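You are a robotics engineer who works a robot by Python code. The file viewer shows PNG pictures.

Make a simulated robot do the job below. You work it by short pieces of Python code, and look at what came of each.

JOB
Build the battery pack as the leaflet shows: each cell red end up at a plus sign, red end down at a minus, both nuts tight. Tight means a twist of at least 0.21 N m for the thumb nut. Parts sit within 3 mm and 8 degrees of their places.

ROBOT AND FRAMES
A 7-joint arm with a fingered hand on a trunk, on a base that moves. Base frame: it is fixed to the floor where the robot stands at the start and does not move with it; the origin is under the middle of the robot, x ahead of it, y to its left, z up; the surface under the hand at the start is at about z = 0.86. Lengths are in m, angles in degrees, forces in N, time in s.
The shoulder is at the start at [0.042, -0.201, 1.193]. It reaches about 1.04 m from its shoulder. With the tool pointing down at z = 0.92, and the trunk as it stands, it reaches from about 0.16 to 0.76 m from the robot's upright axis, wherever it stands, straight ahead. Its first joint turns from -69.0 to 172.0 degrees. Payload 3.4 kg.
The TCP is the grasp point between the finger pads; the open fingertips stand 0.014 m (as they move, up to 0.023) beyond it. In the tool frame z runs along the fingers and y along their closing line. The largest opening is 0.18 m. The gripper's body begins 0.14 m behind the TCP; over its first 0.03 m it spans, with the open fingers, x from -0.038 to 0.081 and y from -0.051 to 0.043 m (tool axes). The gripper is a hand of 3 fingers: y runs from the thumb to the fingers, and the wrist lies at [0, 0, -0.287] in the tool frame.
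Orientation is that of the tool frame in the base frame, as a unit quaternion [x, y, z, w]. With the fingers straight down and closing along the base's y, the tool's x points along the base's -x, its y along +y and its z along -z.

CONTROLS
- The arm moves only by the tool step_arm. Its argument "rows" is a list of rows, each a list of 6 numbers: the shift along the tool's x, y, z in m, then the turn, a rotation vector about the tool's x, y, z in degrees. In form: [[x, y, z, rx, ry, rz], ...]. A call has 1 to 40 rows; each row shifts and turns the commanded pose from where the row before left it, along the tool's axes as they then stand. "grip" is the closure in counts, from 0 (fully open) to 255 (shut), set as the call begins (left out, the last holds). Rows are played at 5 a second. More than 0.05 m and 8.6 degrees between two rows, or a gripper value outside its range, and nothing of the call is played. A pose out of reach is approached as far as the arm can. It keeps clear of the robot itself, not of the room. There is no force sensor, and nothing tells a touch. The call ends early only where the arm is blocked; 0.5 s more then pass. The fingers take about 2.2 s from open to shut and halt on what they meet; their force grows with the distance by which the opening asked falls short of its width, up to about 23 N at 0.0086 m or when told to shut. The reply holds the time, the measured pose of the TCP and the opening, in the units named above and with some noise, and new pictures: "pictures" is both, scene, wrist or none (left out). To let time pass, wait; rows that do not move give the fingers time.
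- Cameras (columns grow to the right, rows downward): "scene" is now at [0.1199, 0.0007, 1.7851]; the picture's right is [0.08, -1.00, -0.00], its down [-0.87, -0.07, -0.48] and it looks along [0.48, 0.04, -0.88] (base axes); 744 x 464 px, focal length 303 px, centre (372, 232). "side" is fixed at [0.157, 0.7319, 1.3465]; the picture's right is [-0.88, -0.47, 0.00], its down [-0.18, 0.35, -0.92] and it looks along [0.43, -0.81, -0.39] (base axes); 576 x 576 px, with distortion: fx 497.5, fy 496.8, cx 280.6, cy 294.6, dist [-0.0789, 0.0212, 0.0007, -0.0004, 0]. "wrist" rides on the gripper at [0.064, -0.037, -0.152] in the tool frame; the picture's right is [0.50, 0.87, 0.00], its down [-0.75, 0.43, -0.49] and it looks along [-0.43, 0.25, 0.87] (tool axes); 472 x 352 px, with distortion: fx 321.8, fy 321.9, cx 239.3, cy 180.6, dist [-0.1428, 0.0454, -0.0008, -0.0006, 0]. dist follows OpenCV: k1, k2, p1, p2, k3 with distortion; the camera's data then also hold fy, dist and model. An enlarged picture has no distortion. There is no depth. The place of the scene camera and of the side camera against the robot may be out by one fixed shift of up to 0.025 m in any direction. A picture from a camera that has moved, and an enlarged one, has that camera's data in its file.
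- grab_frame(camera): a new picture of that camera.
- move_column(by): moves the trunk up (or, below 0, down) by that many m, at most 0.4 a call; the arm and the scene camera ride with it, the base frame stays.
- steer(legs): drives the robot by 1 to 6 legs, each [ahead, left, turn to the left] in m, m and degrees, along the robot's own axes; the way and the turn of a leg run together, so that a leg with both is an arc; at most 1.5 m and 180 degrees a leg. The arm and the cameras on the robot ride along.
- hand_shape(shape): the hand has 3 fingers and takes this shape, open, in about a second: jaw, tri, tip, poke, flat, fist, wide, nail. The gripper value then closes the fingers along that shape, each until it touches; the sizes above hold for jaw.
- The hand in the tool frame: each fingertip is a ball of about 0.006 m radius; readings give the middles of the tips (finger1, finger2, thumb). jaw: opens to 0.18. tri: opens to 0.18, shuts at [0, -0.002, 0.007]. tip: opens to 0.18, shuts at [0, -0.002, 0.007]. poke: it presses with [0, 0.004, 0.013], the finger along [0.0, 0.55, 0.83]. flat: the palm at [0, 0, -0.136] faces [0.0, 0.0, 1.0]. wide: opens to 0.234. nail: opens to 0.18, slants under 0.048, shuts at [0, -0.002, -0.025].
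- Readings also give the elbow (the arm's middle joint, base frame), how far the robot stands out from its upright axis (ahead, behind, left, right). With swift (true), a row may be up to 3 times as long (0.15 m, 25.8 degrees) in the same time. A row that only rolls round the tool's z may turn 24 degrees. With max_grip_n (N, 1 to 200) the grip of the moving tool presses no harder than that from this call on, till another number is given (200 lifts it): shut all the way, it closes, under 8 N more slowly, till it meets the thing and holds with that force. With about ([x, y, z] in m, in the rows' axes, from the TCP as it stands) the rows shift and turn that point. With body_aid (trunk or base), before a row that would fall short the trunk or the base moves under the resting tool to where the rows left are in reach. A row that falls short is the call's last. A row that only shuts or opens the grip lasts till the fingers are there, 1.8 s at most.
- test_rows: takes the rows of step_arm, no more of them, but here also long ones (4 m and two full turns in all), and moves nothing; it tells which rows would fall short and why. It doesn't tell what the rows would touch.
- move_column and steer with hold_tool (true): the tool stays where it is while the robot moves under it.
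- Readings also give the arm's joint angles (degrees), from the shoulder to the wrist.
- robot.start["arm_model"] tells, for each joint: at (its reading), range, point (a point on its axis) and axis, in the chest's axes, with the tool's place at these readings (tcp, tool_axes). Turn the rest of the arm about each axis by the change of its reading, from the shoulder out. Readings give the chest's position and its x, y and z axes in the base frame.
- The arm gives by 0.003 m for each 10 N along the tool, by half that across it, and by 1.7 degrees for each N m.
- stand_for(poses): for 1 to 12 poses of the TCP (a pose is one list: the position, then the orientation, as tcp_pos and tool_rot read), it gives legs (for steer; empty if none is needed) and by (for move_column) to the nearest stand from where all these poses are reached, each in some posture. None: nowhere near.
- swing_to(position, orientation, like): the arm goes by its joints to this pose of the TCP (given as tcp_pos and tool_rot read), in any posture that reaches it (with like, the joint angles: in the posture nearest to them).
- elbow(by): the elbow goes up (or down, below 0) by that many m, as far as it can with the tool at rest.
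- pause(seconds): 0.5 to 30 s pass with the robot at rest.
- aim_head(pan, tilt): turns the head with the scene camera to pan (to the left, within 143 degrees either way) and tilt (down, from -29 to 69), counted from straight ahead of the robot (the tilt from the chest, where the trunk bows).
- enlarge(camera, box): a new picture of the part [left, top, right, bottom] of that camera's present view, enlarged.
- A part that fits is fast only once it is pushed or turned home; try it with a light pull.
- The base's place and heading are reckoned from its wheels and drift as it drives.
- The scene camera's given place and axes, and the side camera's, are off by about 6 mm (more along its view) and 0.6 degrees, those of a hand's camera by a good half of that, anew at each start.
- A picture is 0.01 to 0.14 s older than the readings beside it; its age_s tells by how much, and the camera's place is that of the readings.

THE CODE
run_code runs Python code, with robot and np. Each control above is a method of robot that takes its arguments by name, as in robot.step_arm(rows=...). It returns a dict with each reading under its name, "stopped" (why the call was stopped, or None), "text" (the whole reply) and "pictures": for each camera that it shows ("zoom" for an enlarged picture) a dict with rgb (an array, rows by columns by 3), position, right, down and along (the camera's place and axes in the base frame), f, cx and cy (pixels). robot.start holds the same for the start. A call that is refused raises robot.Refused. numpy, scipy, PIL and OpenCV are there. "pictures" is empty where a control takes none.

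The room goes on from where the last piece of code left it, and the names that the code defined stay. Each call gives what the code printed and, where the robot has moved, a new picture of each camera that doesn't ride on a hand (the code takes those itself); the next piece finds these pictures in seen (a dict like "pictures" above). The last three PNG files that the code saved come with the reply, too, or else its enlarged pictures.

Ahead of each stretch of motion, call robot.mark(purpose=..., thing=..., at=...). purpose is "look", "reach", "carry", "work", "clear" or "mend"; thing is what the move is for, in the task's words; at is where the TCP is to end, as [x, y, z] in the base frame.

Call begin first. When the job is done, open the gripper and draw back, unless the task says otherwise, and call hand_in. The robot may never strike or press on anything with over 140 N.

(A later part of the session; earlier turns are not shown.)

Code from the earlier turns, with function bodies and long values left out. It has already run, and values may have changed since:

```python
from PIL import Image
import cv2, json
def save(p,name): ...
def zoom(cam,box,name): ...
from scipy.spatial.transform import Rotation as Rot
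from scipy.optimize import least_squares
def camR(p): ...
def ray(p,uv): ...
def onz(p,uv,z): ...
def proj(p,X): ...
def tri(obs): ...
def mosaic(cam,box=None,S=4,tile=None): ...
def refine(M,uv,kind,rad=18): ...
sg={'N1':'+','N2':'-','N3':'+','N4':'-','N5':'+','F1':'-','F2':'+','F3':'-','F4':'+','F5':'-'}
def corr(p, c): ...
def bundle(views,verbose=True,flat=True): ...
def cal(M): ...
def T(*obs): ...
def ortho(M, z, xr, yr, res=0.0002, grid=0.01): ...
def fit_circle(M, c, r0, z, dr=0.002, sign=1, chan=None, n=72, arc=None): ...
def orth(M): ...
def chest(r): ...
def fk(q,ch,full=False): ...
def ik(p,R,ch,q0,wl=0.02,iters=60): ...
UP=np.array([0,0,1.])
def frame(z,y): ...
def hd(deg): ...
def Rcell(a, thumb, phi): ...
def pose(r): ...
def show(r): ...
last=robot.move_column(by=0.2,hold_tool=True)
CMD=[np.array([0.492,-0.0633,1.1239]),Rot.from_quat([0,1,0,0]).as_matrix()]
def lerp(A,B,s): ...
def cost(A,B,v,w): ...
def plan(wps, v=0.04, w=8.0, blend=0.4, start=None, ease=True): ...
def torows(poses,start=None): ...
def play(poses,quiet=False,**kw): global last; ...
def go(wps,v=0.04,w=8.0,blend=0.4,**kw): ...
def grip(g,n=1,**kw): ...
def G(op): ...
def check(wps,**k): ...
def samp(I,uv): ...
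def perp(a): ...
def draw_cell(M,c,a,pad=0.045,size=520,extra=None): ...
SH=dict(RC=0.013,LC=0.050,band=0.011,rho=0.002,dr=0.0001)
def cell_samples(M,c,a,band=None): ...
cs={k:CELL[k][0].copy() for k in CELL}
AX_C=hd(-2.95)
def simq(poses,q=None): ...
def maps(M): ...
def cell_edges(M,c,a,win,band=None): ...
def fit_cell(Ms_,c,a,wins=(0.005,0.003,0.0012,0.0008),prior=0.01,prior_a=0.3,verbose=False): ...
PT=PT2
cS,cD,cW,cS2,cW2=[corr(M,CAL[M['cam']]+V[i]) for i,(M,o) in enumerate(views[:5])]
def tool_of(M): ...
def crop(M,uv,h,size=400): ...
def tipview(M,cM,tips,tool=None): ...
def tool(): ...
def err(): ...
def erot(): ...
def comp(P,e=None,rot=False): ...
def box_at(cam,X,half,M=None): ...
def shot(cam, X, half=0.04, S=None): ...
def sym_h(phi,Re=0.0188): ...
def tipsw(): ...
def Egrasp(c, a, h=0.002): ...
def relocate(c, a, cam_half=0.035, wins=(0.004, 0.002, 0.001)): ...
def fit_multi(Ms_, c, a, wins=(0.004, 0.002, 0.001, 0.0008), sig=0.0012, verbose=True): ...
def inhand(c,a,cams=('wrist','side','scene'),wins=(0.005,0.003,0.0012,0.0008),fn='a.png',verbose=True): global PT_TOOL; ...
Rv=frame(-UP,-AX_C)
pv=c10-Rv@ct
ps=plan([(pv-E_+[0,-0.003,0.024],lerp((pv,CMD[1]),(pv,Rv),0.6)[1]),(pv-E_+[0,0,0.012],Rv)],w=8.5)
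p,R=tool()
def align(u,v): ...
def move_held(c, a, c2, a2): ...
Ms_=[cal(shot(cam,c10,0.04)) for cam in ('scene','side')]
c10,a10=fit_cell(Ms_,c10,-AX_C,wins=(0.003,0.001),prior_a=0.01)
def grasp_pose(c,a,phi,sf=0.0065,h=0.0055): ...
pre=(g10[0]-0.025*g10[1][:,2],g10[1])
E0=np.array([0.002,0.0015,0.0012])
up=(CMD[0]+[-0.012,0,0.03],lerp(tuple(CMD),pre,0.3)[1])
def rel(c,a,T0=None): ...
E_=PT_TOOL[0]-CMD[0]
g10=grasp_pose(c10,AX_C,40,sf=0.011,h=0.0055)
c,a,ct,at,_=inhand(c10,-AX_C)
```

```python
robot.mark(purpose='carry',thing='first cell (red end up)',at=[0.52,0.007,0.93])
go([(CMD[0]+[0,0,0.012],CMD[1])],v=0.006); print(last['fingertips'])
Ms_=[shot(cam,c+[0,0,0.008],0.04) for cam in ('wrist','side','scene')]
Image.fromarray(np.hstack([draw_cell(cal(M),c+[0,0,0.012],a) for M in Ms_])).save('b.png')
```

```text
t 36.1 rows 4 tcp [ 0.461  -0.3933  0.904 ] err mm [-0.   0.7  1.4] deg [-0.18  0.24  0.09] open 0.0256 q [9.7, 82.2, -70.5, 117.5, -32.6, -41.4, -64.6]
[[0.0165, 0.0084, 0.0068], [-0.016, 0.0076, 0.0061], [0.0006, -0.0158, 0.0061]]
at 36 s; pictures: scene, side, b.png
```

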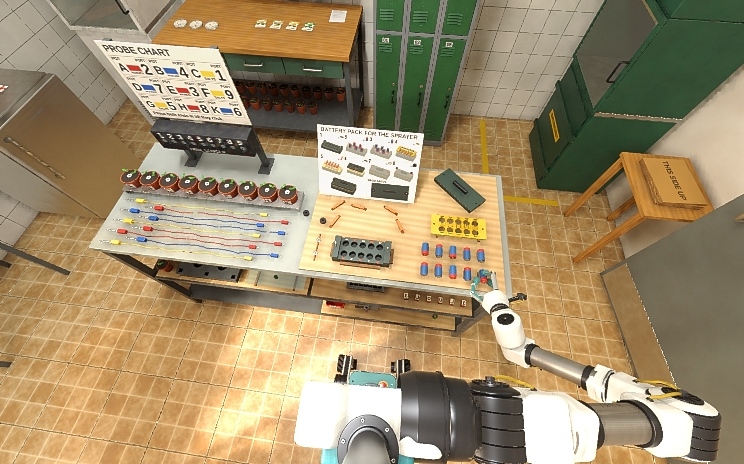

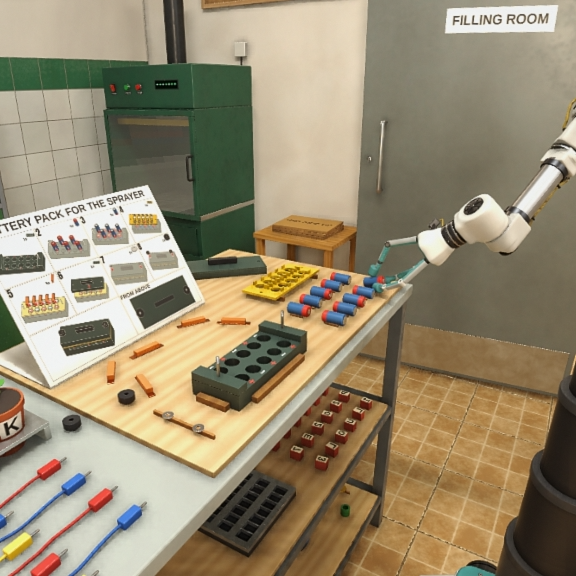

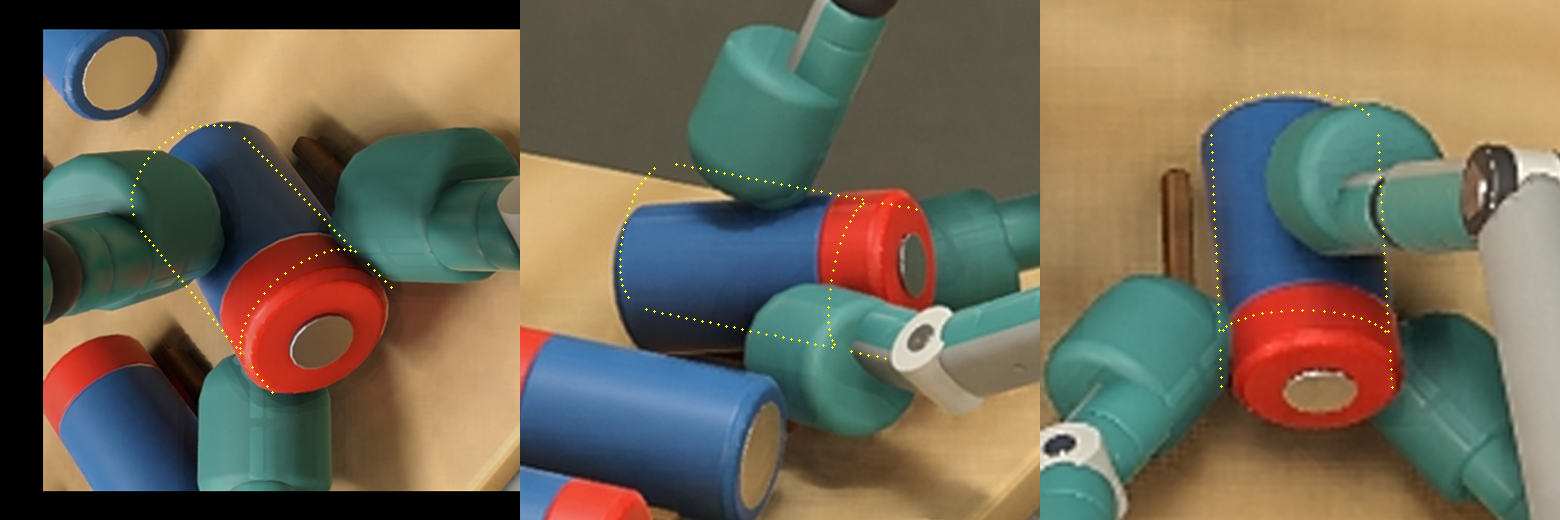

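```python
a0=-(AX_C*np.cos(0.27)-UP*np.sin(0.27))
c,a,ct,at,_=inhand(c+[0.002,0,0.007],a0,fn=None,wins=(0.006,0.004,0.002,0.001,0.0008)); print(rel(c,-a))
go([(CMD[0]+[0,0,0.014],CMD[1])],v=0.006); print(last['fingertips'])
a0=-(AX_C*np.cos(0.55)-UP*np.sin(0.55))
c,a,ct,at,_=inhand(c+[0.0,0,0.01],a0,wins=(0.008,0.005,0.003,0.002,0.001,0.0008)); print(rel(c,-a))
```

```text
wrist {'b': (12, 0.11), 'band': (18, 0.2), 'eb': (11, 0.13), 'r': (9, 0.5)}
   side {'b': (33, 0.42), 'band': (11, 0.15), 'eb': (20, 0.18), 'r': (5, 0.74)}
   scene {'b': (26, 0.3), 'band': (16, 0.38), 'eb': (16, 0.33), 'r': (10, 0.17)}
cell world [ 0.4763 -0.3944  0.895 ] [-0.968   0.0504  0.2457] | tool [ 1.3 -1.7 14.9] [-0.0009  0.438  -0.899 ] phi 26.0 | cam shift [-0.9 -0.3 -0.7] true-cmd [2.9 1.6 0.7]
[[ 12.8 -15.2  -5.5  16.2]
 [ 12.5  17.3  -4.6  17.9]
 [ 22.7   0.8  16.5  16.5]]
t 37.5 rows 4 tcp [ 0.4614 -0.3923  0.9192] err mm [0.4 1.7 2.6] deg [-0.18  0.24  0.09] open 0.0244 q [9.9, 83.9, -70.2, 119.9, -31.2, -41.9, -65.5]
[[0.0165, 0.0103, 0.0064], [-0.0155, 0.0099, 0.0066], [0.0, -0.0148, 0.0062]]
   wrist {'b': (8, 0.34), 'band': (18, 0.22), 'eb': (12, 0.19), 'r': (9, 0.49)}
   side {'b': (34, 0.52), 'band': (11, 0.1), 'eb': (21, 0.15), 'r': (5, 1.15)}
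   scene {'b': (26, 0.1), 'band': (16, 0.27), 'eb': (16, 0.14), 'r': (10, 0.15)}
cell world [ 0.4749 -0.3939  0.9083] [-0.9639  0.0446  0.2624] | tool [ 1.2 -0.4 15.7] [ 0.0042  0.4243 -0.9055] phi 25.1 | cam shift [-0.5 -0.  -0.7] true-cmd [1.7 2.  1.5]
[[ 11.4 -15.3  -5.7  16.3]
 [ 11.9  16.7  -5.5  17.6]
 [ 21.9   1.2  17.   17.1]]
at 38 s; pictures: scene, side, a.png
```

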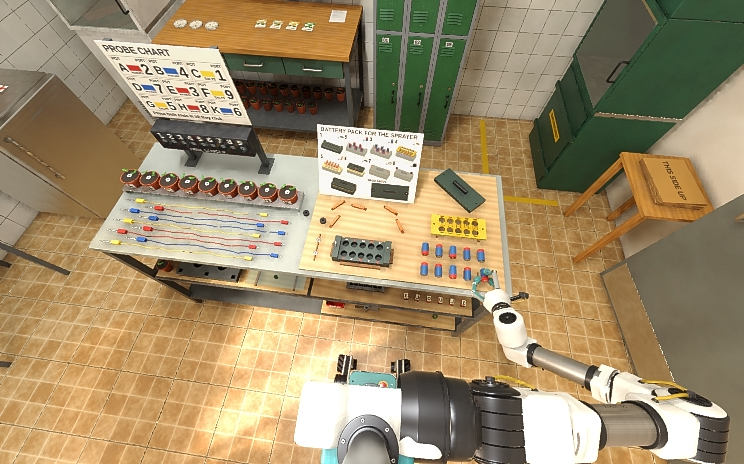

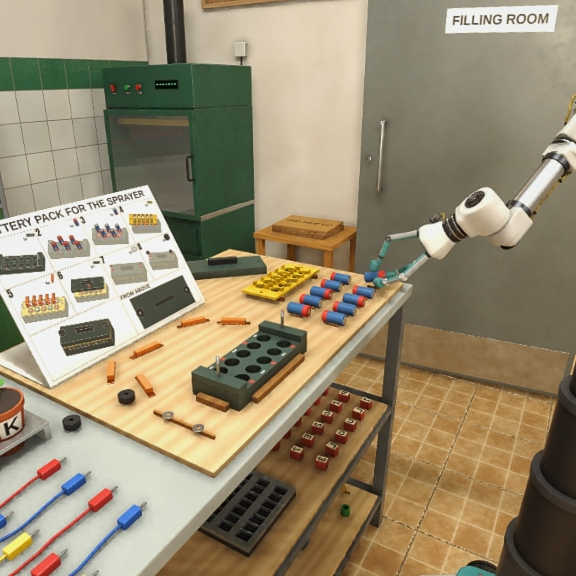

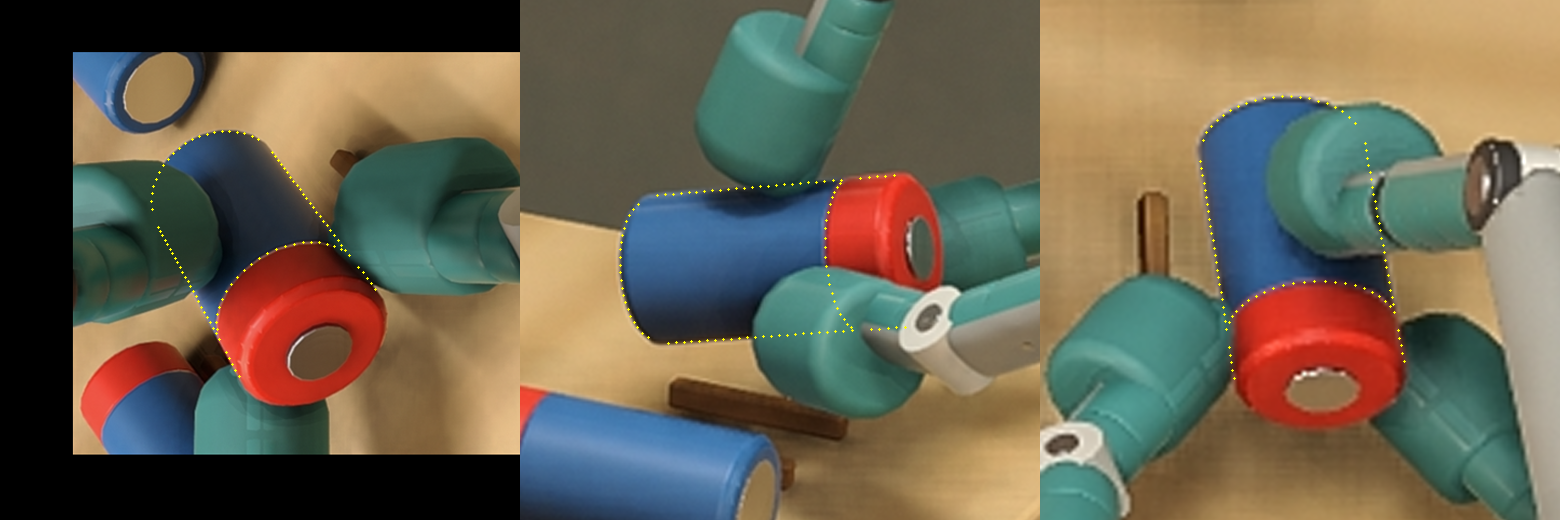

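```python
ZD=float(np.mean([PT[k][2] for k in sg])); print('deck',ZD)
S_=np.array([PT[k][:2] for k in sg]); HC=S_.mean(0)
ey=(PT['N1']+PT['F1']-PT['N5']-PT['F5'])[:2]; print('pitch',np.linalg.norm(ey)/8); ey/=np.linalg.norm(ey); ex=np.array([ey[1],-ey[0]])
HX,HY=np.append(ex,0),np.append(ey,0); HDG=np.degrees(np.arctan2(ex[1],ex[0])); print(HC,HDG)
HOLE={}
for k in sg:
    h0=np.append(HC+ex*(0.022 if k[0]=='F' else -0.022)+ey*0.034*(3-int(k[1])),ZD); HOLE[k]=h0
    print(k,h0,[np.round((fit_circle(M,h0,0.0135,ZD)[0]-h0[:2])*1000,2) for M in (cW,cS2)])
STUD={'L':np.append(HC+ey*0.1,ZD+0.0137),'R':np.append(HC-ey*0.1,ZD+0.0137)}
FILLED=set()
def finger_pts(p,R,tips=None):
    tips=last['fingertips'] if tips is None else tips; P=[]
    for t,az in zip(tips,(30,150,270)):
        e=hd(az); r=np.hypot(t[0],t[1]); kn=e*(0.0575+0.19*r)+[0,0,-0.0725]; di=e*(0.0335+0.655*r)+[0,0,-0.0237]; ba=e*0.034+[0,0,-0.1365]
        for A,B,rad in ((np.array(t),di,0.0062),(di,kn,0.0075),(kn,ba,0.0085)):
            for s in np.linspace(0,1,12): P.append(np.append(p+R@(A+(B-A)*s),rad))
    return np.array(P)
def d_cyl(P,c,a,r,hl):
    v=P[:,:3]-c; s=np.abs(v@a)-hl; q=np.linalg.norm(v-np.outer(v@a,a),axis=1)-r
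    return (np.hypot(np.maximum(s,0),np.maximum(q,0))+np.minimum(np.maximum(s,q),0)-P[:,3]).min()
def d_box(P,c,Rb,half):
    q=np.abs((P[:,:3]-c)@Rb)-half; return (np.linalg.norm(np.maximum(q,0),axis=1)+np.minimum(q.max(1),0)-P[:,3]).min()
RH=np.stack([HX,HY,UP],1); ZTOP=ZD+0.0225
def clear_holder(p,R,tips=None):
    P=finger_pts(p,R,tips); o={}
    o['deck']=d_box(P,np.append(HC,ZD-0.016),RH,np.array([0.047,0.112,0.016]))
    for s,k in ((1,'L'),(-1,'R')):
        o['sh'+k]=d_box(P,np.append(HC+s*ey*0.1005,ZD+0.007),RH,np.array([0.047,0.0115,0.007])); o['stud'+k]=d_cyl(P,STUD[k]+[0,0,0.019],UP,0.003,0.019)
    for k in FILLED: o[k]=d_cyl(P,HOLE[k]+[0,0,ZTOP-ZD-0.025],UP,0.013,0.025)
    return {k:round(v*1000,1) for k,v in sorted(o.items(),key=lambda x:x[1])[:3]}
def ins_pose(k,ct,dn_t,head,depth):
    # dn_t: cell axis in the tool, from the held end to the free end; head: heading of the thumb's side
    th=np.array([0,-1.,0]); th-=dn_t*(th@dn_t); th/=np.linalg.norm(th)
    A=np.stack([dn_t,th,np.cross(dn_t,th)],1); B=np.stack([-UP,hd(head),np.cross(-UP,hd(head))],1); R=B@A.T
    return HOLE[k]+UP*(0.0248-depth)-R@ct,R
dn=at*np.sign(at[2])
for head in (240,255,267,280): print(head,clear_holder(*ins_pose('N1',ct,dn,head,0.014)))
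hov=ins_pose('N1',ct,dn,267,-0.010); E_=np.array([0.0005,0.001,0.001])
w1=lerp(tuple(CMD),hov,0.12); w1=(w1[0]*[1,1,0]+[0,0,0.975],w1[1])
w2=lerp(tuple(CMD),hov,0.9); w2=(w2[0]*[1,1,0]+[0,0,1.02],hov[1])
ps=plan([w1,w2,(hov[0]-E_,hov[1],0.025)]); print(np.round(simq(ps))[::3])
print(min((p+R@(ct+dn*0.025))[2] for p,R in ps[6:-6]),[np.round(p+R@(ct+dn*0.025),3) for p,R in ps[-9:]])
```

```text
deck 0.9039885141158062
pitch 0.03396515761583698
[0.5452 0.0732] -2.955050206810452
N1 [0.5267 0.1422 0.904 ] [array([-0.09, -0.32]), array([-0.22, -0.06])]
N2 [0.525  0.1082 0.904 ] [array([-0.09, -0.3 ]), array([-0.25, -0.17])]
N3 [0.5232 0.0743 0.904 ] [array([-0.14, -0.28]), array([-0.2 , -0.16])]
N4 [0.5215 0.0403 0.904 ] [array([-0.13, -0.24]), array([-0.22, -0.04])]
N5 [0.5197 0.0064 0.904 ] [array([-0.12, -0.13]), array([-0.23, -0.03])]
F1 [0.5707 0.1399 0.904 ] [array([-0.23, -0.43]), array([-0.21, -0.12])]
F2 [0.5689 0.106  0.904 ] [array([-0.18, -0.33]), array([-0.25, -0.22])]
F3 [0.5672 0.072  0.904 ] [array([-0.24, -0.35]), array([-0.23, -0.08])]
F4 [0.5654 0.0381 0.904 ] [array([-0.18, -0.23]), array([-0.31, -0.07])]
F5 [0.5637 0.0041 0.904 ] [array([-0.2 , -0.21]), array([-0.34, -0.08])]
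240 {'shL': np.float64(7.1), 'deck': np.float64(7.2), 'studL': np.float64(25.8)}
255 {'deck': np.float64(7.2), 'shL': np.float64(9.5), 'studL': np.float64(21.2)}
267 {'deck': np.float64(7.2), 'shL': np.float64(11.9), 'studL': np.float64(17.5)}
280 {'deck': np.float64(7.2), 'shL': np.float64(8.9), 'studL': np.float64(12.1)}
[[  11.   83.  -70.  123.  -25.  -44.  -69.    0.]
 [  23.   70.  -65.  138.   11.  -71.  -79.    0.]
 [  34.   51.  -60.  135.   32.  -93.  -67.    0.]
 [  40.   36.  -56.  126.   46. -101.  -50.    0.]
 [  43.   24.  -52.  116.   55. -100.  -33.    0.]
 [  43.   15.  -52.  106.   57.  -94.  -21.    0.]
 [  42.   12.  -57.   98.   53.  -87.  -22.    0.]]
0.9586726977889147 [array([ 0.514, -0.061,  0.966]), array([ 0.515, -0.025,  0.968]), array([0.516, 0.01 , 0.969]), array([0.518, 0.044, 0.969]), array([0.52 , 0.076, 0.967]), array([0.522, 0.103, 0.959]), array([0.524, 0.119, 0.942]), array([0.525, 0.134, 0.922]), array([0.526, 0.141, 0.913])]
at 38 s; pictures: none, as the robot has not moved
```

```python
for k in HOLE: HOLE[k][:2]-=0.00015
def register(M,sig=0.0015,verbose=True):
    # shift a calibrated camera so that the holder's visible signs fall where they belong
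    obs=[]
    for k,kind in sg.items():
        q=proj(M,PT[k])[0]; ppm=M['f']/np.linalg.norm(PT[k]-M['position']); rad=int(0.0075*ppm); H,W=M['rgb'].shape[:2]
        if not(rad+2<q[0]<W-rad-2 and rad+2<q[1]<H-rad-2): continue
        w=M['rgb'][int(q[1])-rad:int(q[1])+rad+1,int(q[0])-rad:int(q[0])+rad+1].astype(float)
        if (w.sum(2)<3).mean()>0.01: continue
        s=w[...,0]-w[...,1] if kind=='+' else w.min(2)
        th=(np.median(s)+np.percentile(s,98))/2
        if np.percentile(s,98)-np.median(s)<40: continue
        n,lab,st,cen=cv2.connectedComponentsWithStats((s>th).astype(np.uint8))
        J=np.stack([proj(M,PT[k]+HX*0.001)[0]-q,proj(M,PT[k]+HY*0.001)[0]-q]); area=abs(np.linalg.det(J))*(45 if kind=='+' else 30)
        j=1+np.argmin(np.linalg.norm(cen[1:]-rad,axis=1))
        if not 0.72<st[j,4]/area<1.3: continue
        if st[j,0]==0 or st[j,1]==0 or st[j,0]+st[j,2]>=w.shape[1] or st[j,1]+st[j,3]>=w.shape[0]: continue
        uv=np.array([int(q[0])-rad,int(q[1])-rad])+cen[j]
        obs.append((k,uv,ppm))
    if not obs:
        if verbose: print('  ',M['cam'],'no signs')
        return M,np.zeros(3),0
    def res(d):
        q=dict(M); q['position']=M['position']+d
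        r=np.concatenate([(proj(q,PT[k])[0]-uv)/max(0.4,ppm*0.0001) for k,uv,ppm in obs]); return r
    def full(d):
        r=res(d); return np.concatenate([np.sign(r)*1.5*np.sqrt(np.log1p((r/1.5)**2)),d/sig])
    d0=least_squares(lambda d:np.concatenate([res(d),d/sig]),np.zeros(3),loss='soft_l1',x_scale=1e-3).x
    d=least_squares(full,d0,x_scale=1e-3).x; q=dict(M); q['position']=M['position']+d
    if verbose: print('  ',M['cam'],'signs',[o[0] for o in obs],'shift',np.round(d*1000,1),'res',np.round(np.abs(res(d)).reshape(-1,2).max(1),1))
    return q,d,len(obs)
def at_hole(k,c,a,fn='a.png',wins=(0.006,0.003,0.0012,0.0008)):
    global PT_TOOL
    X=(c+HOLE[k])/2
    raw=[shot('wrist',X,0.065),shot('side',X,0.075),shot('scene',X,0.075)]
    reg=[register(cal(M)) for M in raw]
    c,a,d,cs_=fit_multi([r[0] for r in reg],c,a,wins=wins,sig=0.0003 if reg[0][2]>=2 else 0.001)
    th=np.linspace(0,2*np.pi,40); ring=HOLE[k]+0.0135*np.stack([np.cos(th),np.sin(th),0*th],1)
    if fn: Image.fromarray(np.hstack([draw_cell(M,c,a,pad=0.055,extra=ring) for M in cs_])).save(fn)
    p,R=tool_of(raw[0]); p=p+reg[0][1]+d; PT_TOOL=(p,R); ct,at=R.T@(c-p),R.T@a
    dn=a*-np.sign(a[2]); b=c+dn*0.0248
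    print('bottom - hole mm',np.round((b-HOLE[k])*1000,1),'tilt deg',np.round(np.degrees(dn[:2]),1),'| tool',np.round(ct*1000,1),'phi',round(np.degrees(np.arccos(abs(at[2]))),1),'true-cmd',np.round((p-CMD[0])*1000,1),'red up' if a[2]>0 else 'red down')
    return c,a,ct,at
w2=(hov[0]+[0,-0.015,0.055],hov[1])
ps=plan([w1,w2,(hov[0]-E_,hov[1],0.025)],blend=0.4)
robot.mark(purpose='carry',thing='first cell (red end up)',at=ins_pose('N1',ct,dn,267,0.014)[0].tolist())
play(ps); print(last['fingertips'])
p,R=tool(); c,a,ct,at=at_hole('N1',p+R@ct,R@at)
```

```text
t 42.4 rows 18 tcp [0.5271 0.1381 0.9534] err mm [-0.   3.2  1.2] deg [0.21 0.15 0.04] open 0.0233 q [40.0, 10.0, -53.7, 98.9, 51.0, -89.8, -23.4]
[[0.0165, 0.0103, 0.0064], [-0.0155, 0.0099, 0.0066], [0.0002, -0.015, 0.007]]
   wrist signs ['N2', 'F1'] shift [ 0.8  0.2 -1.2] res [0.4 0.5]
   side signs ['N1', 'N2', 'N3', 'N4', 'F1', 'F2'] shift [-0.1  0.5  0.3] res [0.5 0.4 0.7 0.3 3.8 0.8]
   scene signs ['N2', 'N3', 'N4', 'N5', 'F1'] shift [ 0.2 -0.  -0.2] res [0.3 0.5 0.2 0.1 0.3]
   wrist {'b': (19, 0.39), 'band': (17, 0.7), 'eb': (15, 0.21), 'r': (10, 0.55)}
   side {'b': (33, 1.2), 'band': (11, 0.53), 'eb': (21, 1.41), 'r': (5, 0.5)}
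   scene {'b': (10, 0.71), 'eb': (15, 0.65), 'r': (5, 0.48)}
bottom - hole mm [ 2.1  3.8 10.1] tilt deg [-0.3  3.3] | tool [ 1.3 -0.5 16.6] phi 22.1 true-cmd [2.7 2.9 1.8] red up
at 42 s; pictures: scene, side, a.png
```

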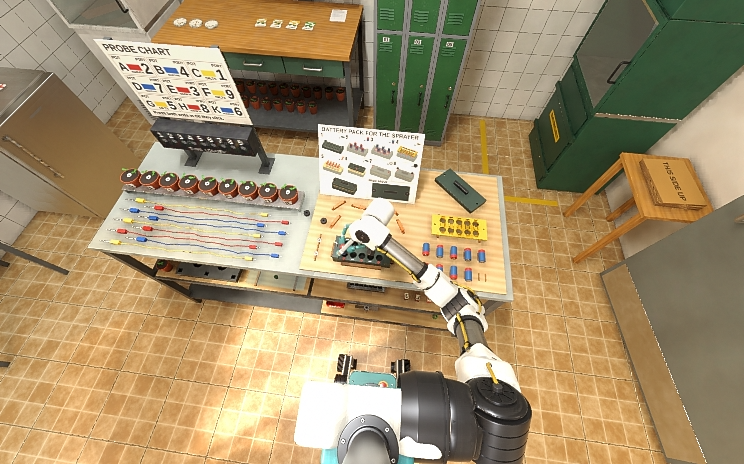

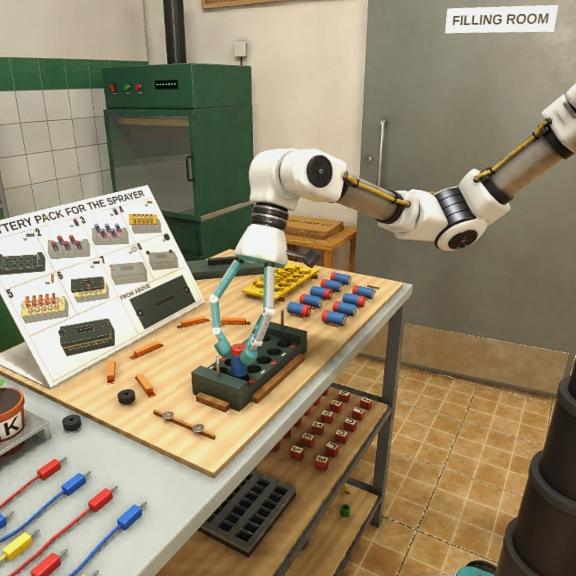

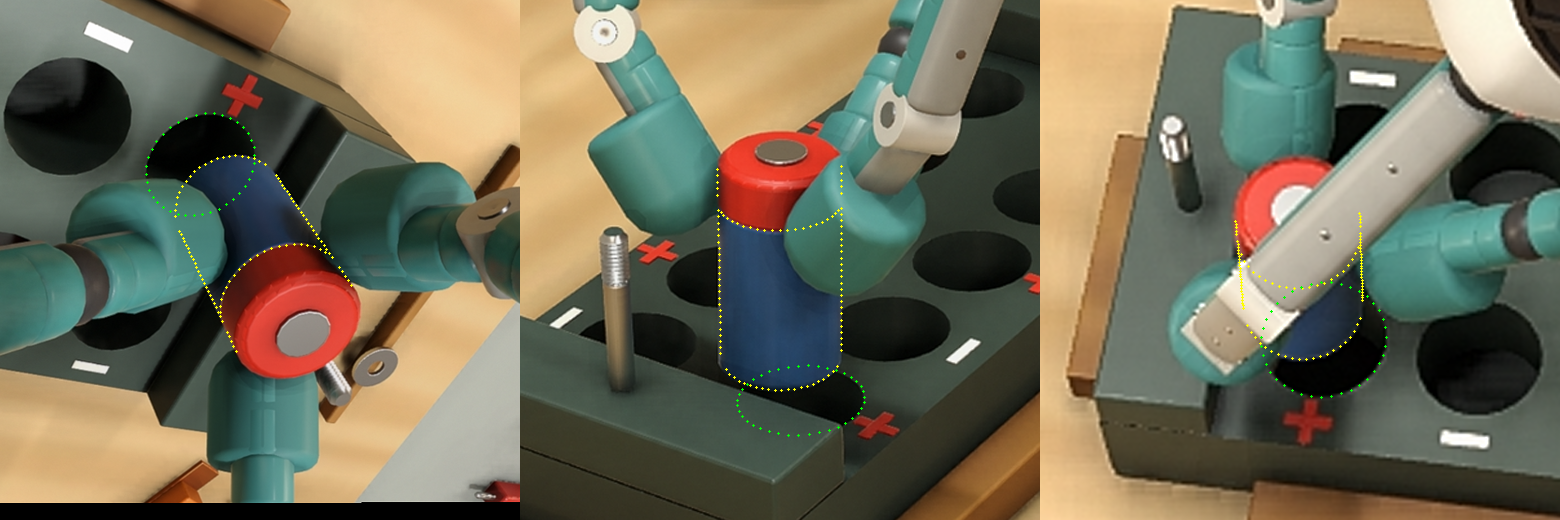

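```python
def to_hole(k,c,a,depth,off=(0,0,0)):
    return move_held(c,a,HOLE[k]+UP*(0.0248-depth)+off,UP*np.sign(a[2]))
go([to_hole('N1',c,a,-0.003)],v=0.008)
c,a,ct,at=at_hole('N1',HOLE['N1']+UP*0.0278,UP*np.sign(a[2]),wins=(0.003,0.0012,0.0008))
```

```text
t 42.9 rows 1 tcp [0.5243 0.1351 0.9461] err mm [-0.6  1.9  0.4] deg [0.23 0.13 0.08] open 0.0233 q [40.8, 9.2, -55.7, 98.1, 49.4, -91.5, -22.2]
   wrist signs ['N1', 'N2', 'F1', 'F2'] shift [1.2 0.9 0.2] res [0.9 0.6 0.4 5.6]
   side signs ['N1', 'N2', 'N3', 'N4', 'F1', 'F4'] shift [-0.2  0.5  0.3] res [0.5 0.4 0.3 0.  4.1 0.6]
   scene signs ['N2', 'N3', 'N4', 'N5', 'F1'] shift [ 0.2 -0.2 -0.1] res [0.1 0.4 0.2 0.2 0.4]
   wrist {'b': (19, 0.65), 'band': (16, 0.38), 'eb': (15, 0.38), 'r': (10, 0.24)}
   side {'b': (31, 1.37), 'band': (11, 0.89), 'eb': (14, 1.44), 'r': (5, 0.55)}
   scene {'b': (10, 0.34), 'band': (4, 1.01), 'eb': (16, 1.04), 'r': (4, 0.2)}
bottom - hole mm [-0.5 -0.4  2.6] tilt deg [-0.2  0.1] | tool [ 1.3 -0.4 16.6] phi 21.9 true-cmd [2.3 2.5 1.3] red up
at 43 s; pictures: scene, side, a.png
```

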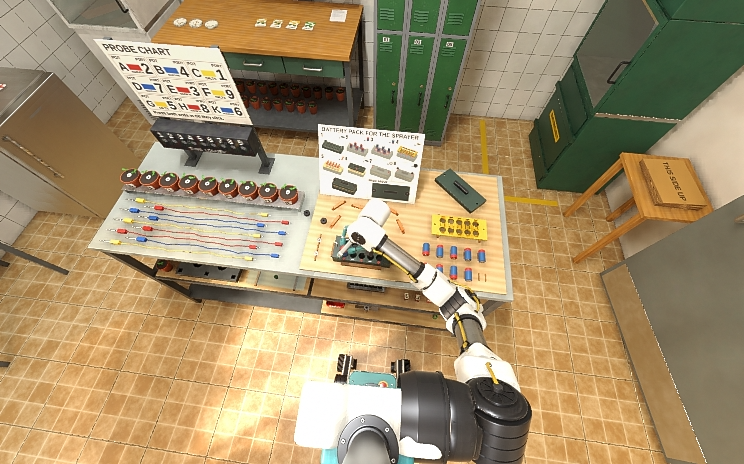

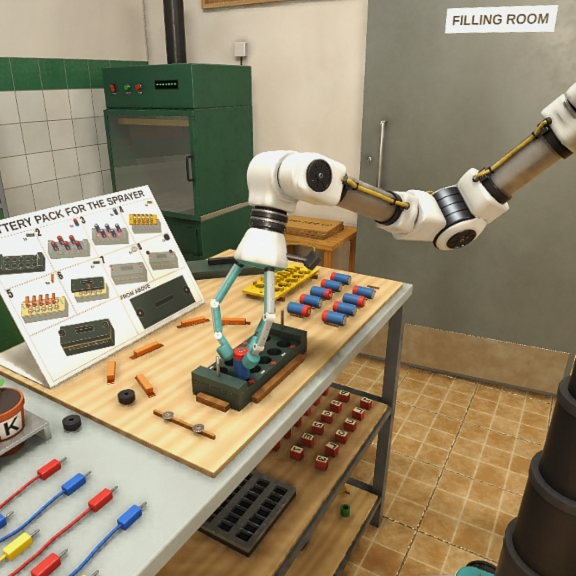

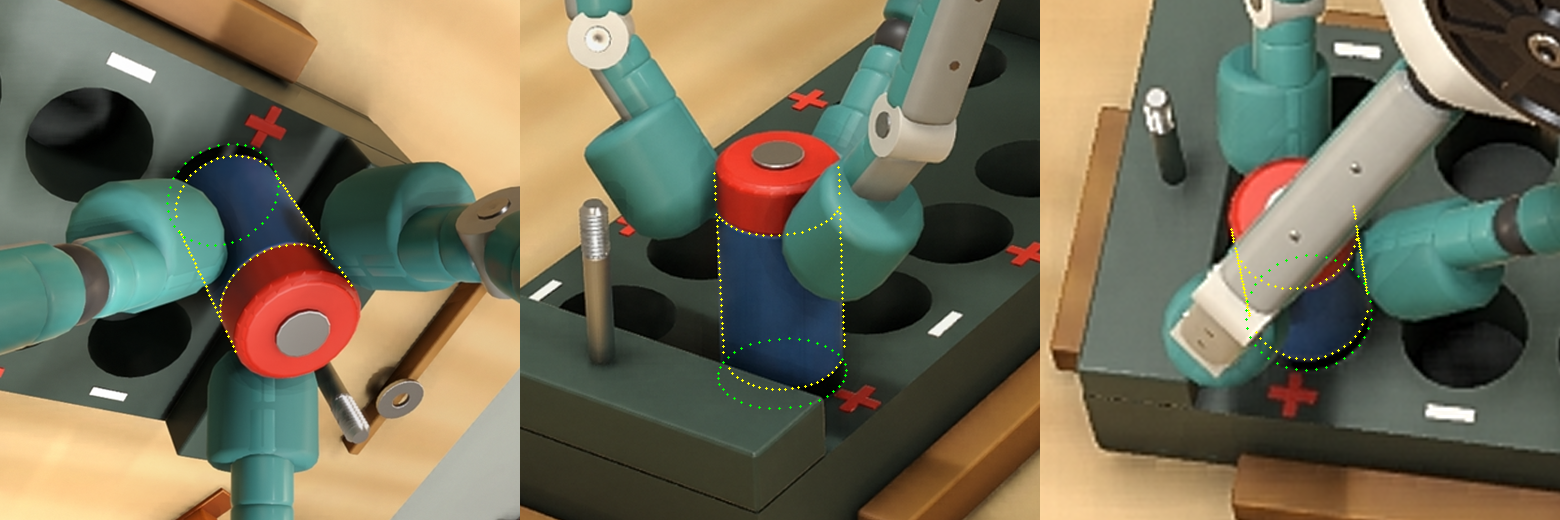

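```python
print(clear_holder(*to_hole('N1',c,a,0.017)))
go([to_hole('N1',c,a,-0.001)+(0.004,),to_hole('N1',c,a,0.017)+(0.006,)],blend=0.2); print(last['fingertips'])
c,a,ct,at=at_hole('N1',HOLE['N1']+UP*(0.0248-0.017),UP,wins=(0.004,0.002,0.0012,0.0008))
```

```text
{'deck': np.float64(3.9), 'shL': np.float64(12.3), 'studL': np.float64(19.4)}
t 44.3 rows 5 tcp [0.5262 0.1352 0.9281] err mm [1.  1.4 2. ] deg [0.26 0.35 0.08] open 0.0233 q [40.0, 9.2, -56.5, 96.3, 48.5, -89.4, -23.3]
[[0.0165, 0.0103, 0.0064], [-0.0166, 0.009, 0.0071], [0.0002, -0.015, 0.007]]
   wrist signs ['N1', 'N2', 'F1', 'F2'] shift [-0.7 -0.3  1. ] res [0.4 1.2 0.5 0.8]
   side signs ['N1', 'N2', 'N3', 'N4', 'F1', 'F3', 'F4', 'F5'] shift [-0.2  0.5  0.3] res [0.8 0.3 0.5 0.4 4.4 0.8 0.4 0.4]
   scene signs ['N1', 'N3', 'N4', 'N5', 'F1'] shift [0.2 0.1 0.1] res [2.2 0.3 0.4 0.3 0.7]
   wrist {'b': (20, 1.24), 'band': (18, 0.56), 'r': (10, 0.48)}
   side {'b': (14, 0.57), 'band': (11, 0.24), 'r': (6, 0.27)}
   scene {'b': (12, 0.52), 'band': (4, 0.39), 'eb': (11, 6.52), 'r': (3, 0.78)}
bottom - hole mm [  0.6   0.2 -16.3] tilt deg [-0.5  1.2] | tool [ 1.2 -0.1 16.8] phi 20.8 true-cmd [3.1 1.7 2. ] red up
at 44 s; pictures: scene, side, a.png
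```

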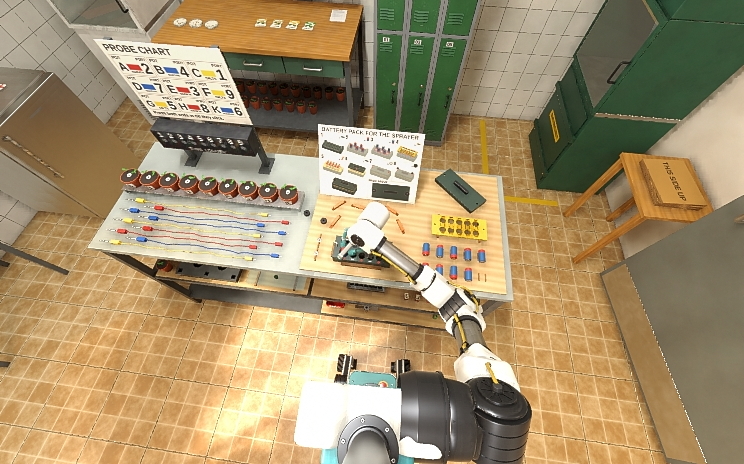

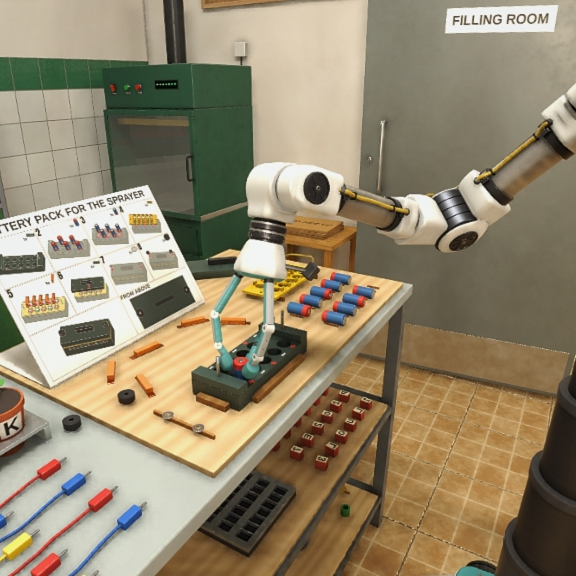

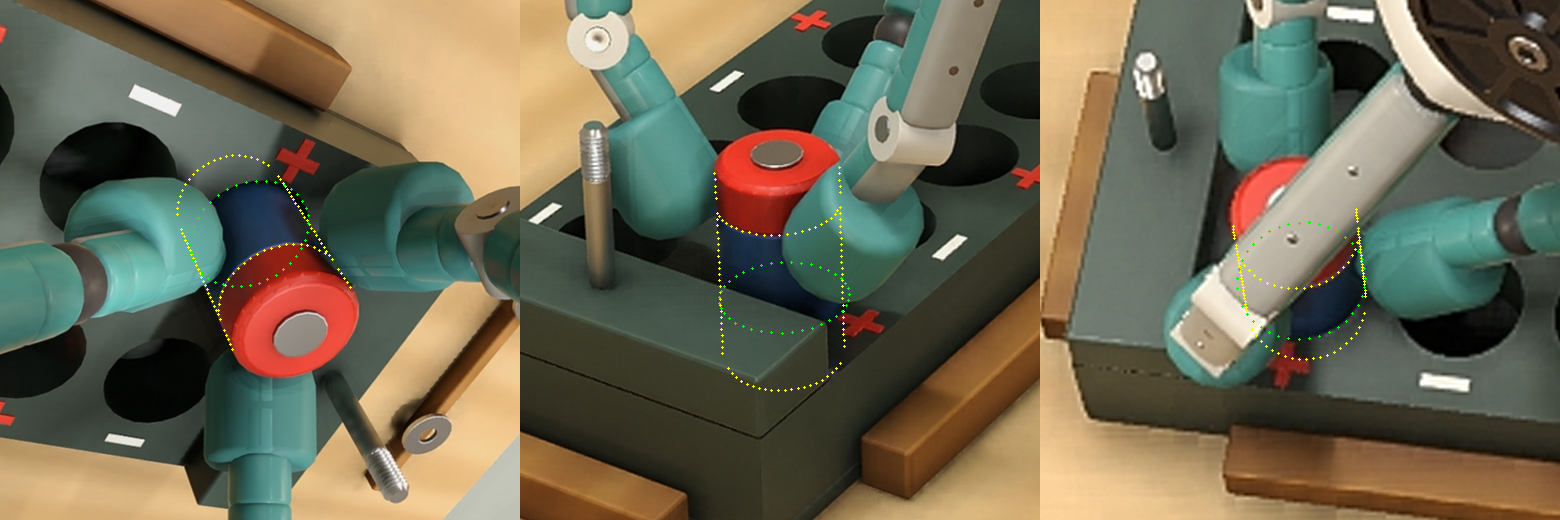

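```python
robot.mark(purpose='clear',thing='first cell (red end up)',at=(CMD[0]+[0,0,0.04]).tolist())
grip(G(0.036)); print(last['fingertips'])
c,a,ct,at=at_hole('N1',HOLE['N1']+UP*(0.0248-0.027),UP,wins=(0.006,0.004,0.002,0.0012,0.0008))
```

```text
t 45.5 rows 1 tcp [0.5263 0.1352 0.9281] err mm [1.1 1.4 2. ] deg [ 0.24  0.48 -0.01] open 0.0371 q [40.0, 9.2, -56.5, 96.3, 48.5, -89.4, -23.3]
[[0.0212, 0.0133, 0.0072], [-0.0209, 0.0118, 0.0068], [0.0005, -0.024, 0.0075]]
   wrist signs ['N1', 'N2', 'F1', 'F2'] shift [-0.8 -0.3  1.1] res [0.3 1.2 0.7 0.8]
   side signs ['N1', 'N2', 'N3', 'N4', 'F1', 'F3', 'F4', 'F5'] shift [0.  0.3 0.2] res [0.2 0.3 0.4 0.2 4.  0.9 0.2 0.1]
   scene signs ['N1', 'N3', 'N4', 'N5', 'F1'] shift [0.1 0.1 0.1] res [1.8 0.5 0.3 0.1 0.5]
   wrist {'b': (23, 2.3), 'band': (19, 0.39), 'r': (10, 0.31)}
   side {'b': (6, 0.17), 'band': (13, 0.3), 'r': (5, 0.56)}
   scene {'b': (17, 2.76), 'band': (8, 0.19)}
bottom - hole mm [ -0.1   0.2 -25.5] tilt deg [-0.8 -0.5] | tool [ 1.9 -2.8 25.7] phi 22.6 true-cmd [3.1 1.6 2. ] red up
at 46 s; pictures: scene, side, a.png
```

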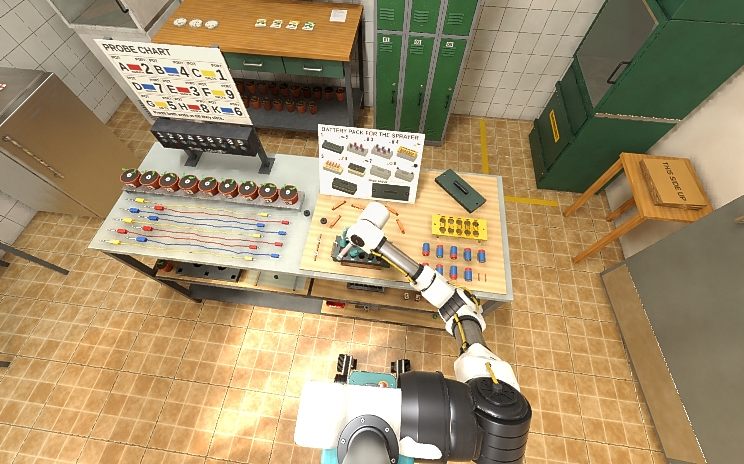

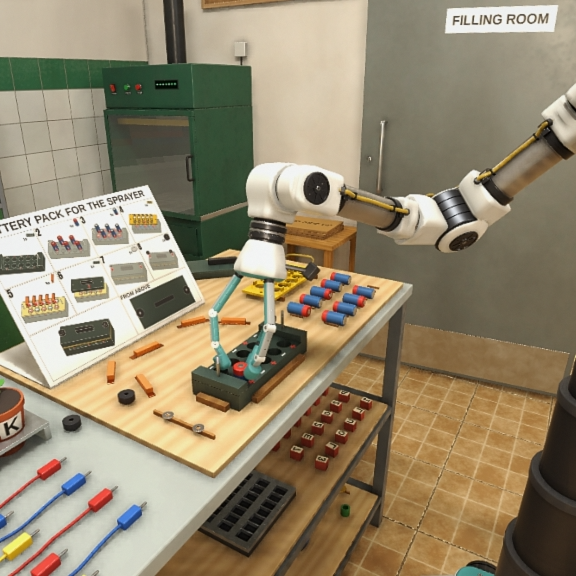

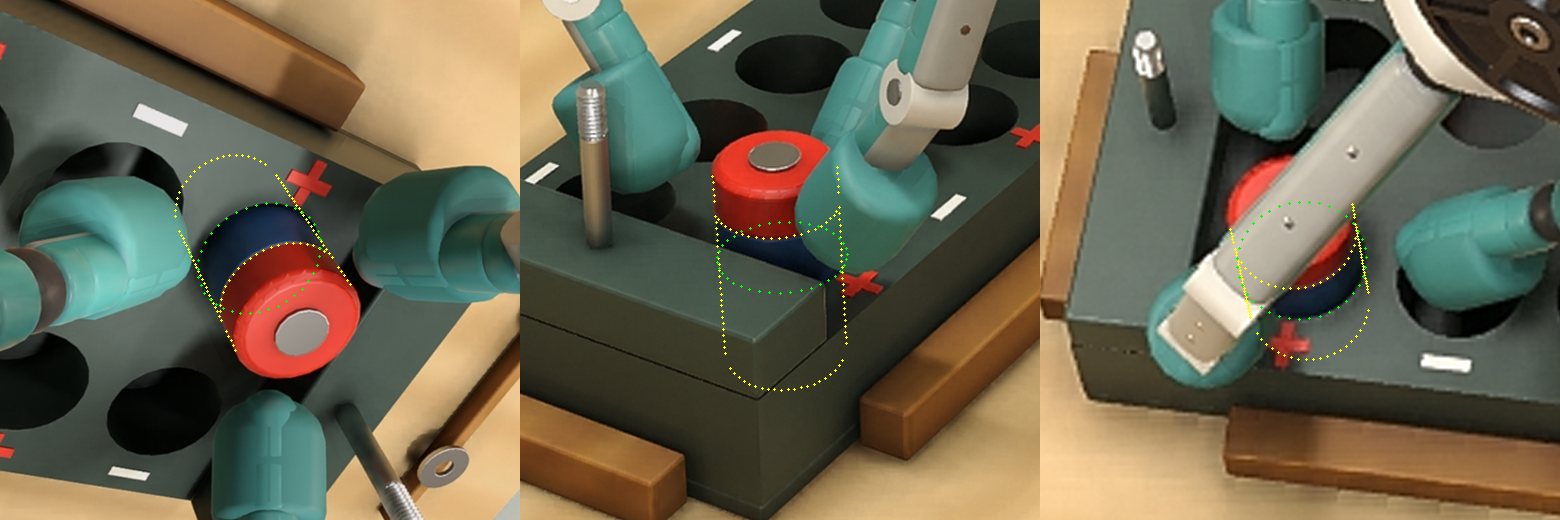

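```python
FILLED.add('N1'); ZTOP=ZD+0.0245; SEAT={'N1':c.copy()}
LYING={k:cs[k].copy() for k in range(1,10)}
def tips_at(r): return [list(hd(az)*r+[0,0,0.007]) for az in (30,150,270)]
def clear_lying(p,R,skip,r=0.0235):
    P=finger_pts(p,R,tips_at(r)); o={k:d_cyl(P,c_,AX_C,0.013,0.025) for k,c_ in LYING.items() if k not in skip}
    o['board']=(P[:,2]-P[:,3]).min()-0.8733
    return {k:round(float(v)*1000,1) for k,v in sorted(o.items(),key=lambda x:x[1])[:3]}
print(8,clear_lying(*grasp_pose(cs[8],AX_C,42,0.008,0.0045),[8]))
for phi in (42,45,48):
    print(phi,1,clear_lying(*grasp_pose(cs[1],AX_C,phi,0.008,0.0045),[1,7,8]),3,clear_lying(*grasp_pose(cs[3],AX_C,phi,0.008,0.0045),[3,7,8]))
E_PICK=np.array([0.0016,0.0022,0.0014])
def to_cell(k,c,phi=42,sf=0.008,h=0.0045,first=None,op=0.035):
    g=grasp_pose(c,AX_C,phi,sf,h); pre=(g[0]-0.022*g[1][:,2]-E_PICK,g[1])
    up=(CMD[0]+[0,0,0.062],CMD[1],0.03) if first is None else first
    m=lerp(up,pre,0.75); m=(np.array([m[0][0]+0.0,m[0][1],0.965]),m[1])
    ps=plan([up,m,pre+(0.03,)],blend=0.45)
    Q=simq(ps); print('elbow max',Q[:,3].max().round(),'q6',Q[:,5].min().round(),'ikerr',Q[:,7].max().round(1))
    ch=min((min(clear_holder(p,R,tips_at(0.025)).items(),key=lambda x:x[1]) for p,R in ps[1:]),key=lambda x:x[1]); cl=min((min(clear_lying(p,R,[k]).items(),key=lambda x:x[1]) for p,R in ps),key=lambda x:x[1]); print('clear',ch,cl)
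    return g,ps
g,ps=to_cell(8,cs[8])
```

```text
8 {'board': 0.9, 7: 6.8, 9: 6.9}
42 1 {'board': 1.2, 2: 6.8, 6: 24.4} 3 {9: -4.2, 'board': 1.0, 2: 6.8}
45 1 {'board': 1.2, 2: 6.7, 6: 24.8} 3 {9: -2.1, 'board': 1.1, 2: 6.6}
48 1 {'board': 1.3, 2: 6.5, 6: 25.4} 3 {9: 0.0, 'board': 1.2, 2: 6.5}
elbow max 136.0 q6 -98.0 ikerr 0.0
clear ('studL', np.float64(23.0)) (7, 10.7)
at 46 s; pictures: none, as the robot has not moved
```

```python
NAME={}
def pick(k,c,red,g,ps,thing,force=8,op=0.034):
    robot.mark(purpose='reach',thing=thing,at=g[0].tolist())
    play(ps)
    c,a,ct,at,_=inhand(c,-AX_C if red else AX_C,wins=(0.003,0.0012,0.0008),verbose=False,fn=None)
    E_=PT_TOOL[0]-CMD[0]; E_=0.6*E_+0.4*E_PICK
    go([(g[0]-E_,g[1])],v=0.012,grip=G(op))
    c,a,ct,at,_=inhand(c,a,wins=(0.003,0.0012,0.0008),verbose=False,fn='a.png'); rr=rel(c,-a if red else a); print(rr)
    return c,a,rr
c,a,rr=pick(8,cs[8],True,g,ps,'second cell (red end up)')
```

```text
t 50.1 rows 17 tcp [ 0.4545 -0.2822  0.9075] err mm [0.1 1.6 0.4] deg [ 0.2   0.19 -0.07] open 0.0371 q [28.9, 71.1, -91.4, 126.4, -23.7, -60.2, -74.5]
cell world [ 0.4876 -0.2835  0.8861] [-0.9988  0.0494 -0.0046] | tool [-0.2 -4.6 36.1] [ 0.0039  0.6735 -0.7392] phi 42.3 | cam shift [-0.6  0.  -0. ] true-cmd [ 3.4  1.7 -0.3]
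t 51.2 rows 2 tcp [ 0.4685 -0.2838  0.8936] err mm [-1.1  0.6  0.2] deg [ 0.2   0.19 -0.07] open 0.0329 q [29.2, 69.3, -90.9, 123.1, -23.2, -58.5, -74.3]
cell world [ 0.4902 -0.2839  0.8859] [-0.9989  0.0476 -0.    ] | tool [ 0.2 -7.4 18.8] [ 0.0062  0.6721 -0.7405] phi 42.2 | cam shift [-0.1  0.8  0.2] true-cmd [ 1.7  1.7 -0.3]
[[  2.8 -19.3  -5.5  20.1]
 [  3.4  19.9  -7.2  21.2]
 [ 26.2   0.   19.8  19.8]]
at 51 s; pictures: scene, side, a.png
```

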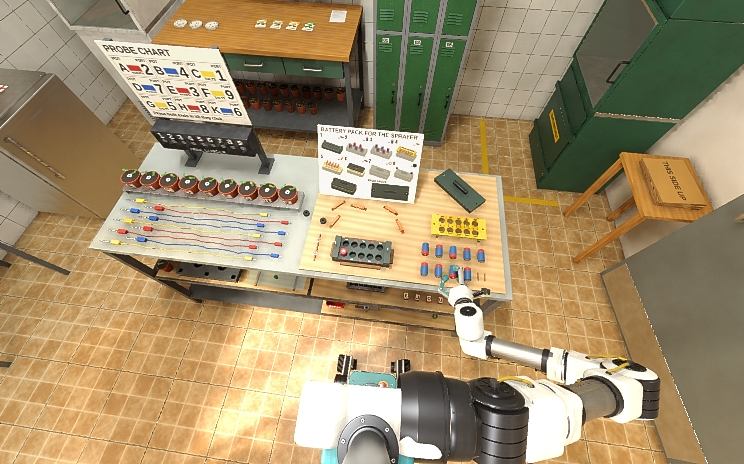

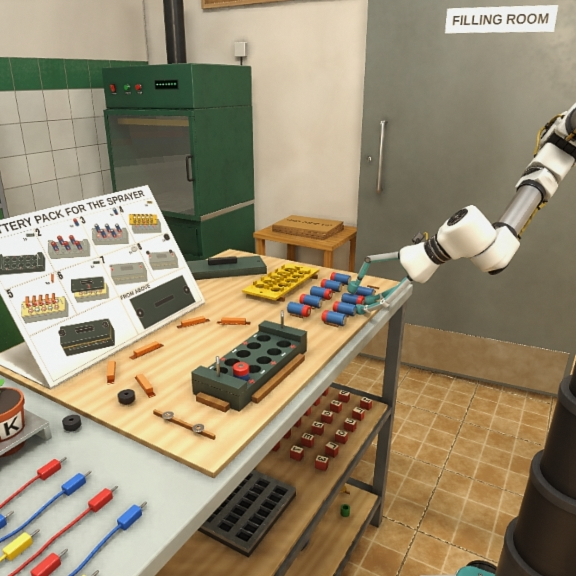

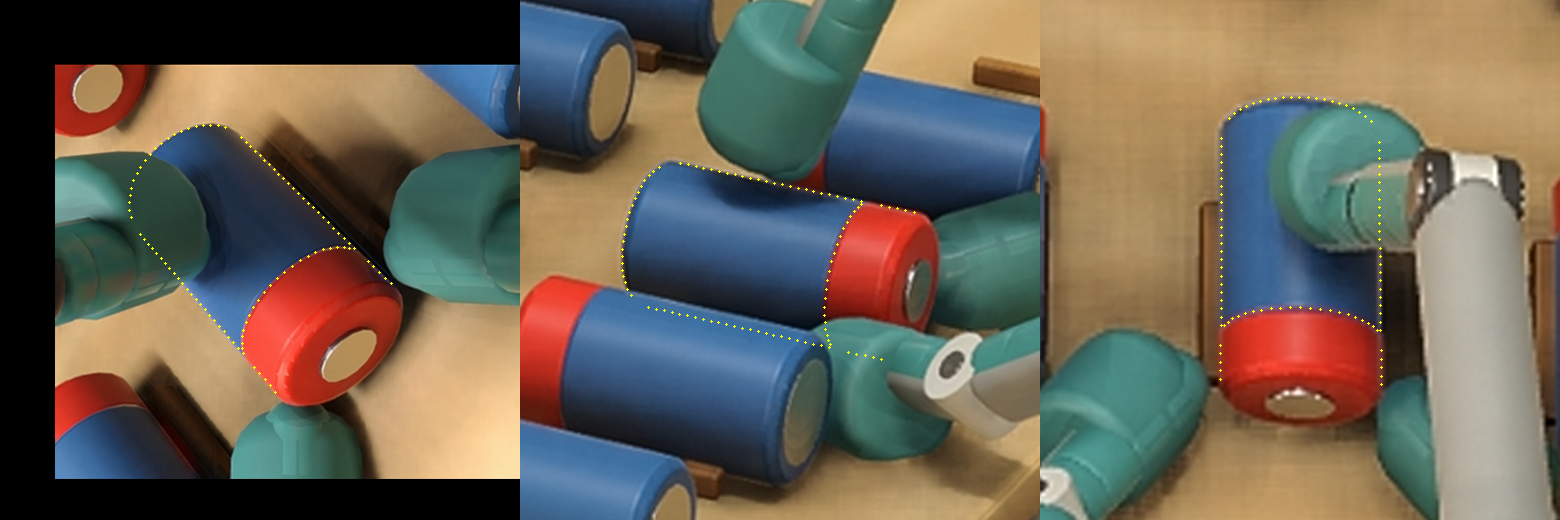

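```python
go([(CMD[0]+AX_C*0.005+UP*0.0004,CMD[1])],v=0.01)
grip(255,max_grip_n=8); print(last['fingertips'])
c,a,ct,at,_=inhand(c,a,wins=(0.003,0.0012,0.0008),verbose=False); print(rel(c,-a))
```

```text
t 51.9 rows 1 tcp [ 0.4738 -0.2849  0.8953] err mm [-0.8 -0.3  1.5] deg [ 0.23  0.16 -0.14] open 0.0332 q [29.6, 69.1, -90.6, 122.7, -22.4, -58.3, -74.8]
t 53.3 rows 1 tcp [ 0.4736 -0.2846  0.8944] err mm [-1.   0.   0.6] deg [ 0.01  0.02 -0.06] open 0.0238 q [29.6, 69.1, -90.6, 122.8, -22.5, -58.3, -74.8]
[[0.0166, 0.0078, 0.0068], [-0.017, 0.0083, 0.008], [0.0004, -0.0151, 0.0064]]
cell world [ 0.4905 -0.2844  0.8858] [-0.9991  0.0416 -0.0059] | tool [-0.2 -3.1 17.3] [ 0.0113  0.6742 -0.7384] phi 42.4 | cam shift [0.8 0.2 0. ] true-cmd [1.  0.8 1.3]
[[  9.3 -16.6  -1.   16.7]
 [ 10.2  17.   -2.2  17.1]
 [ 24.6  -0.6  16.2  16.2]]
at 53 s; pictures: scene, side, a.png
```

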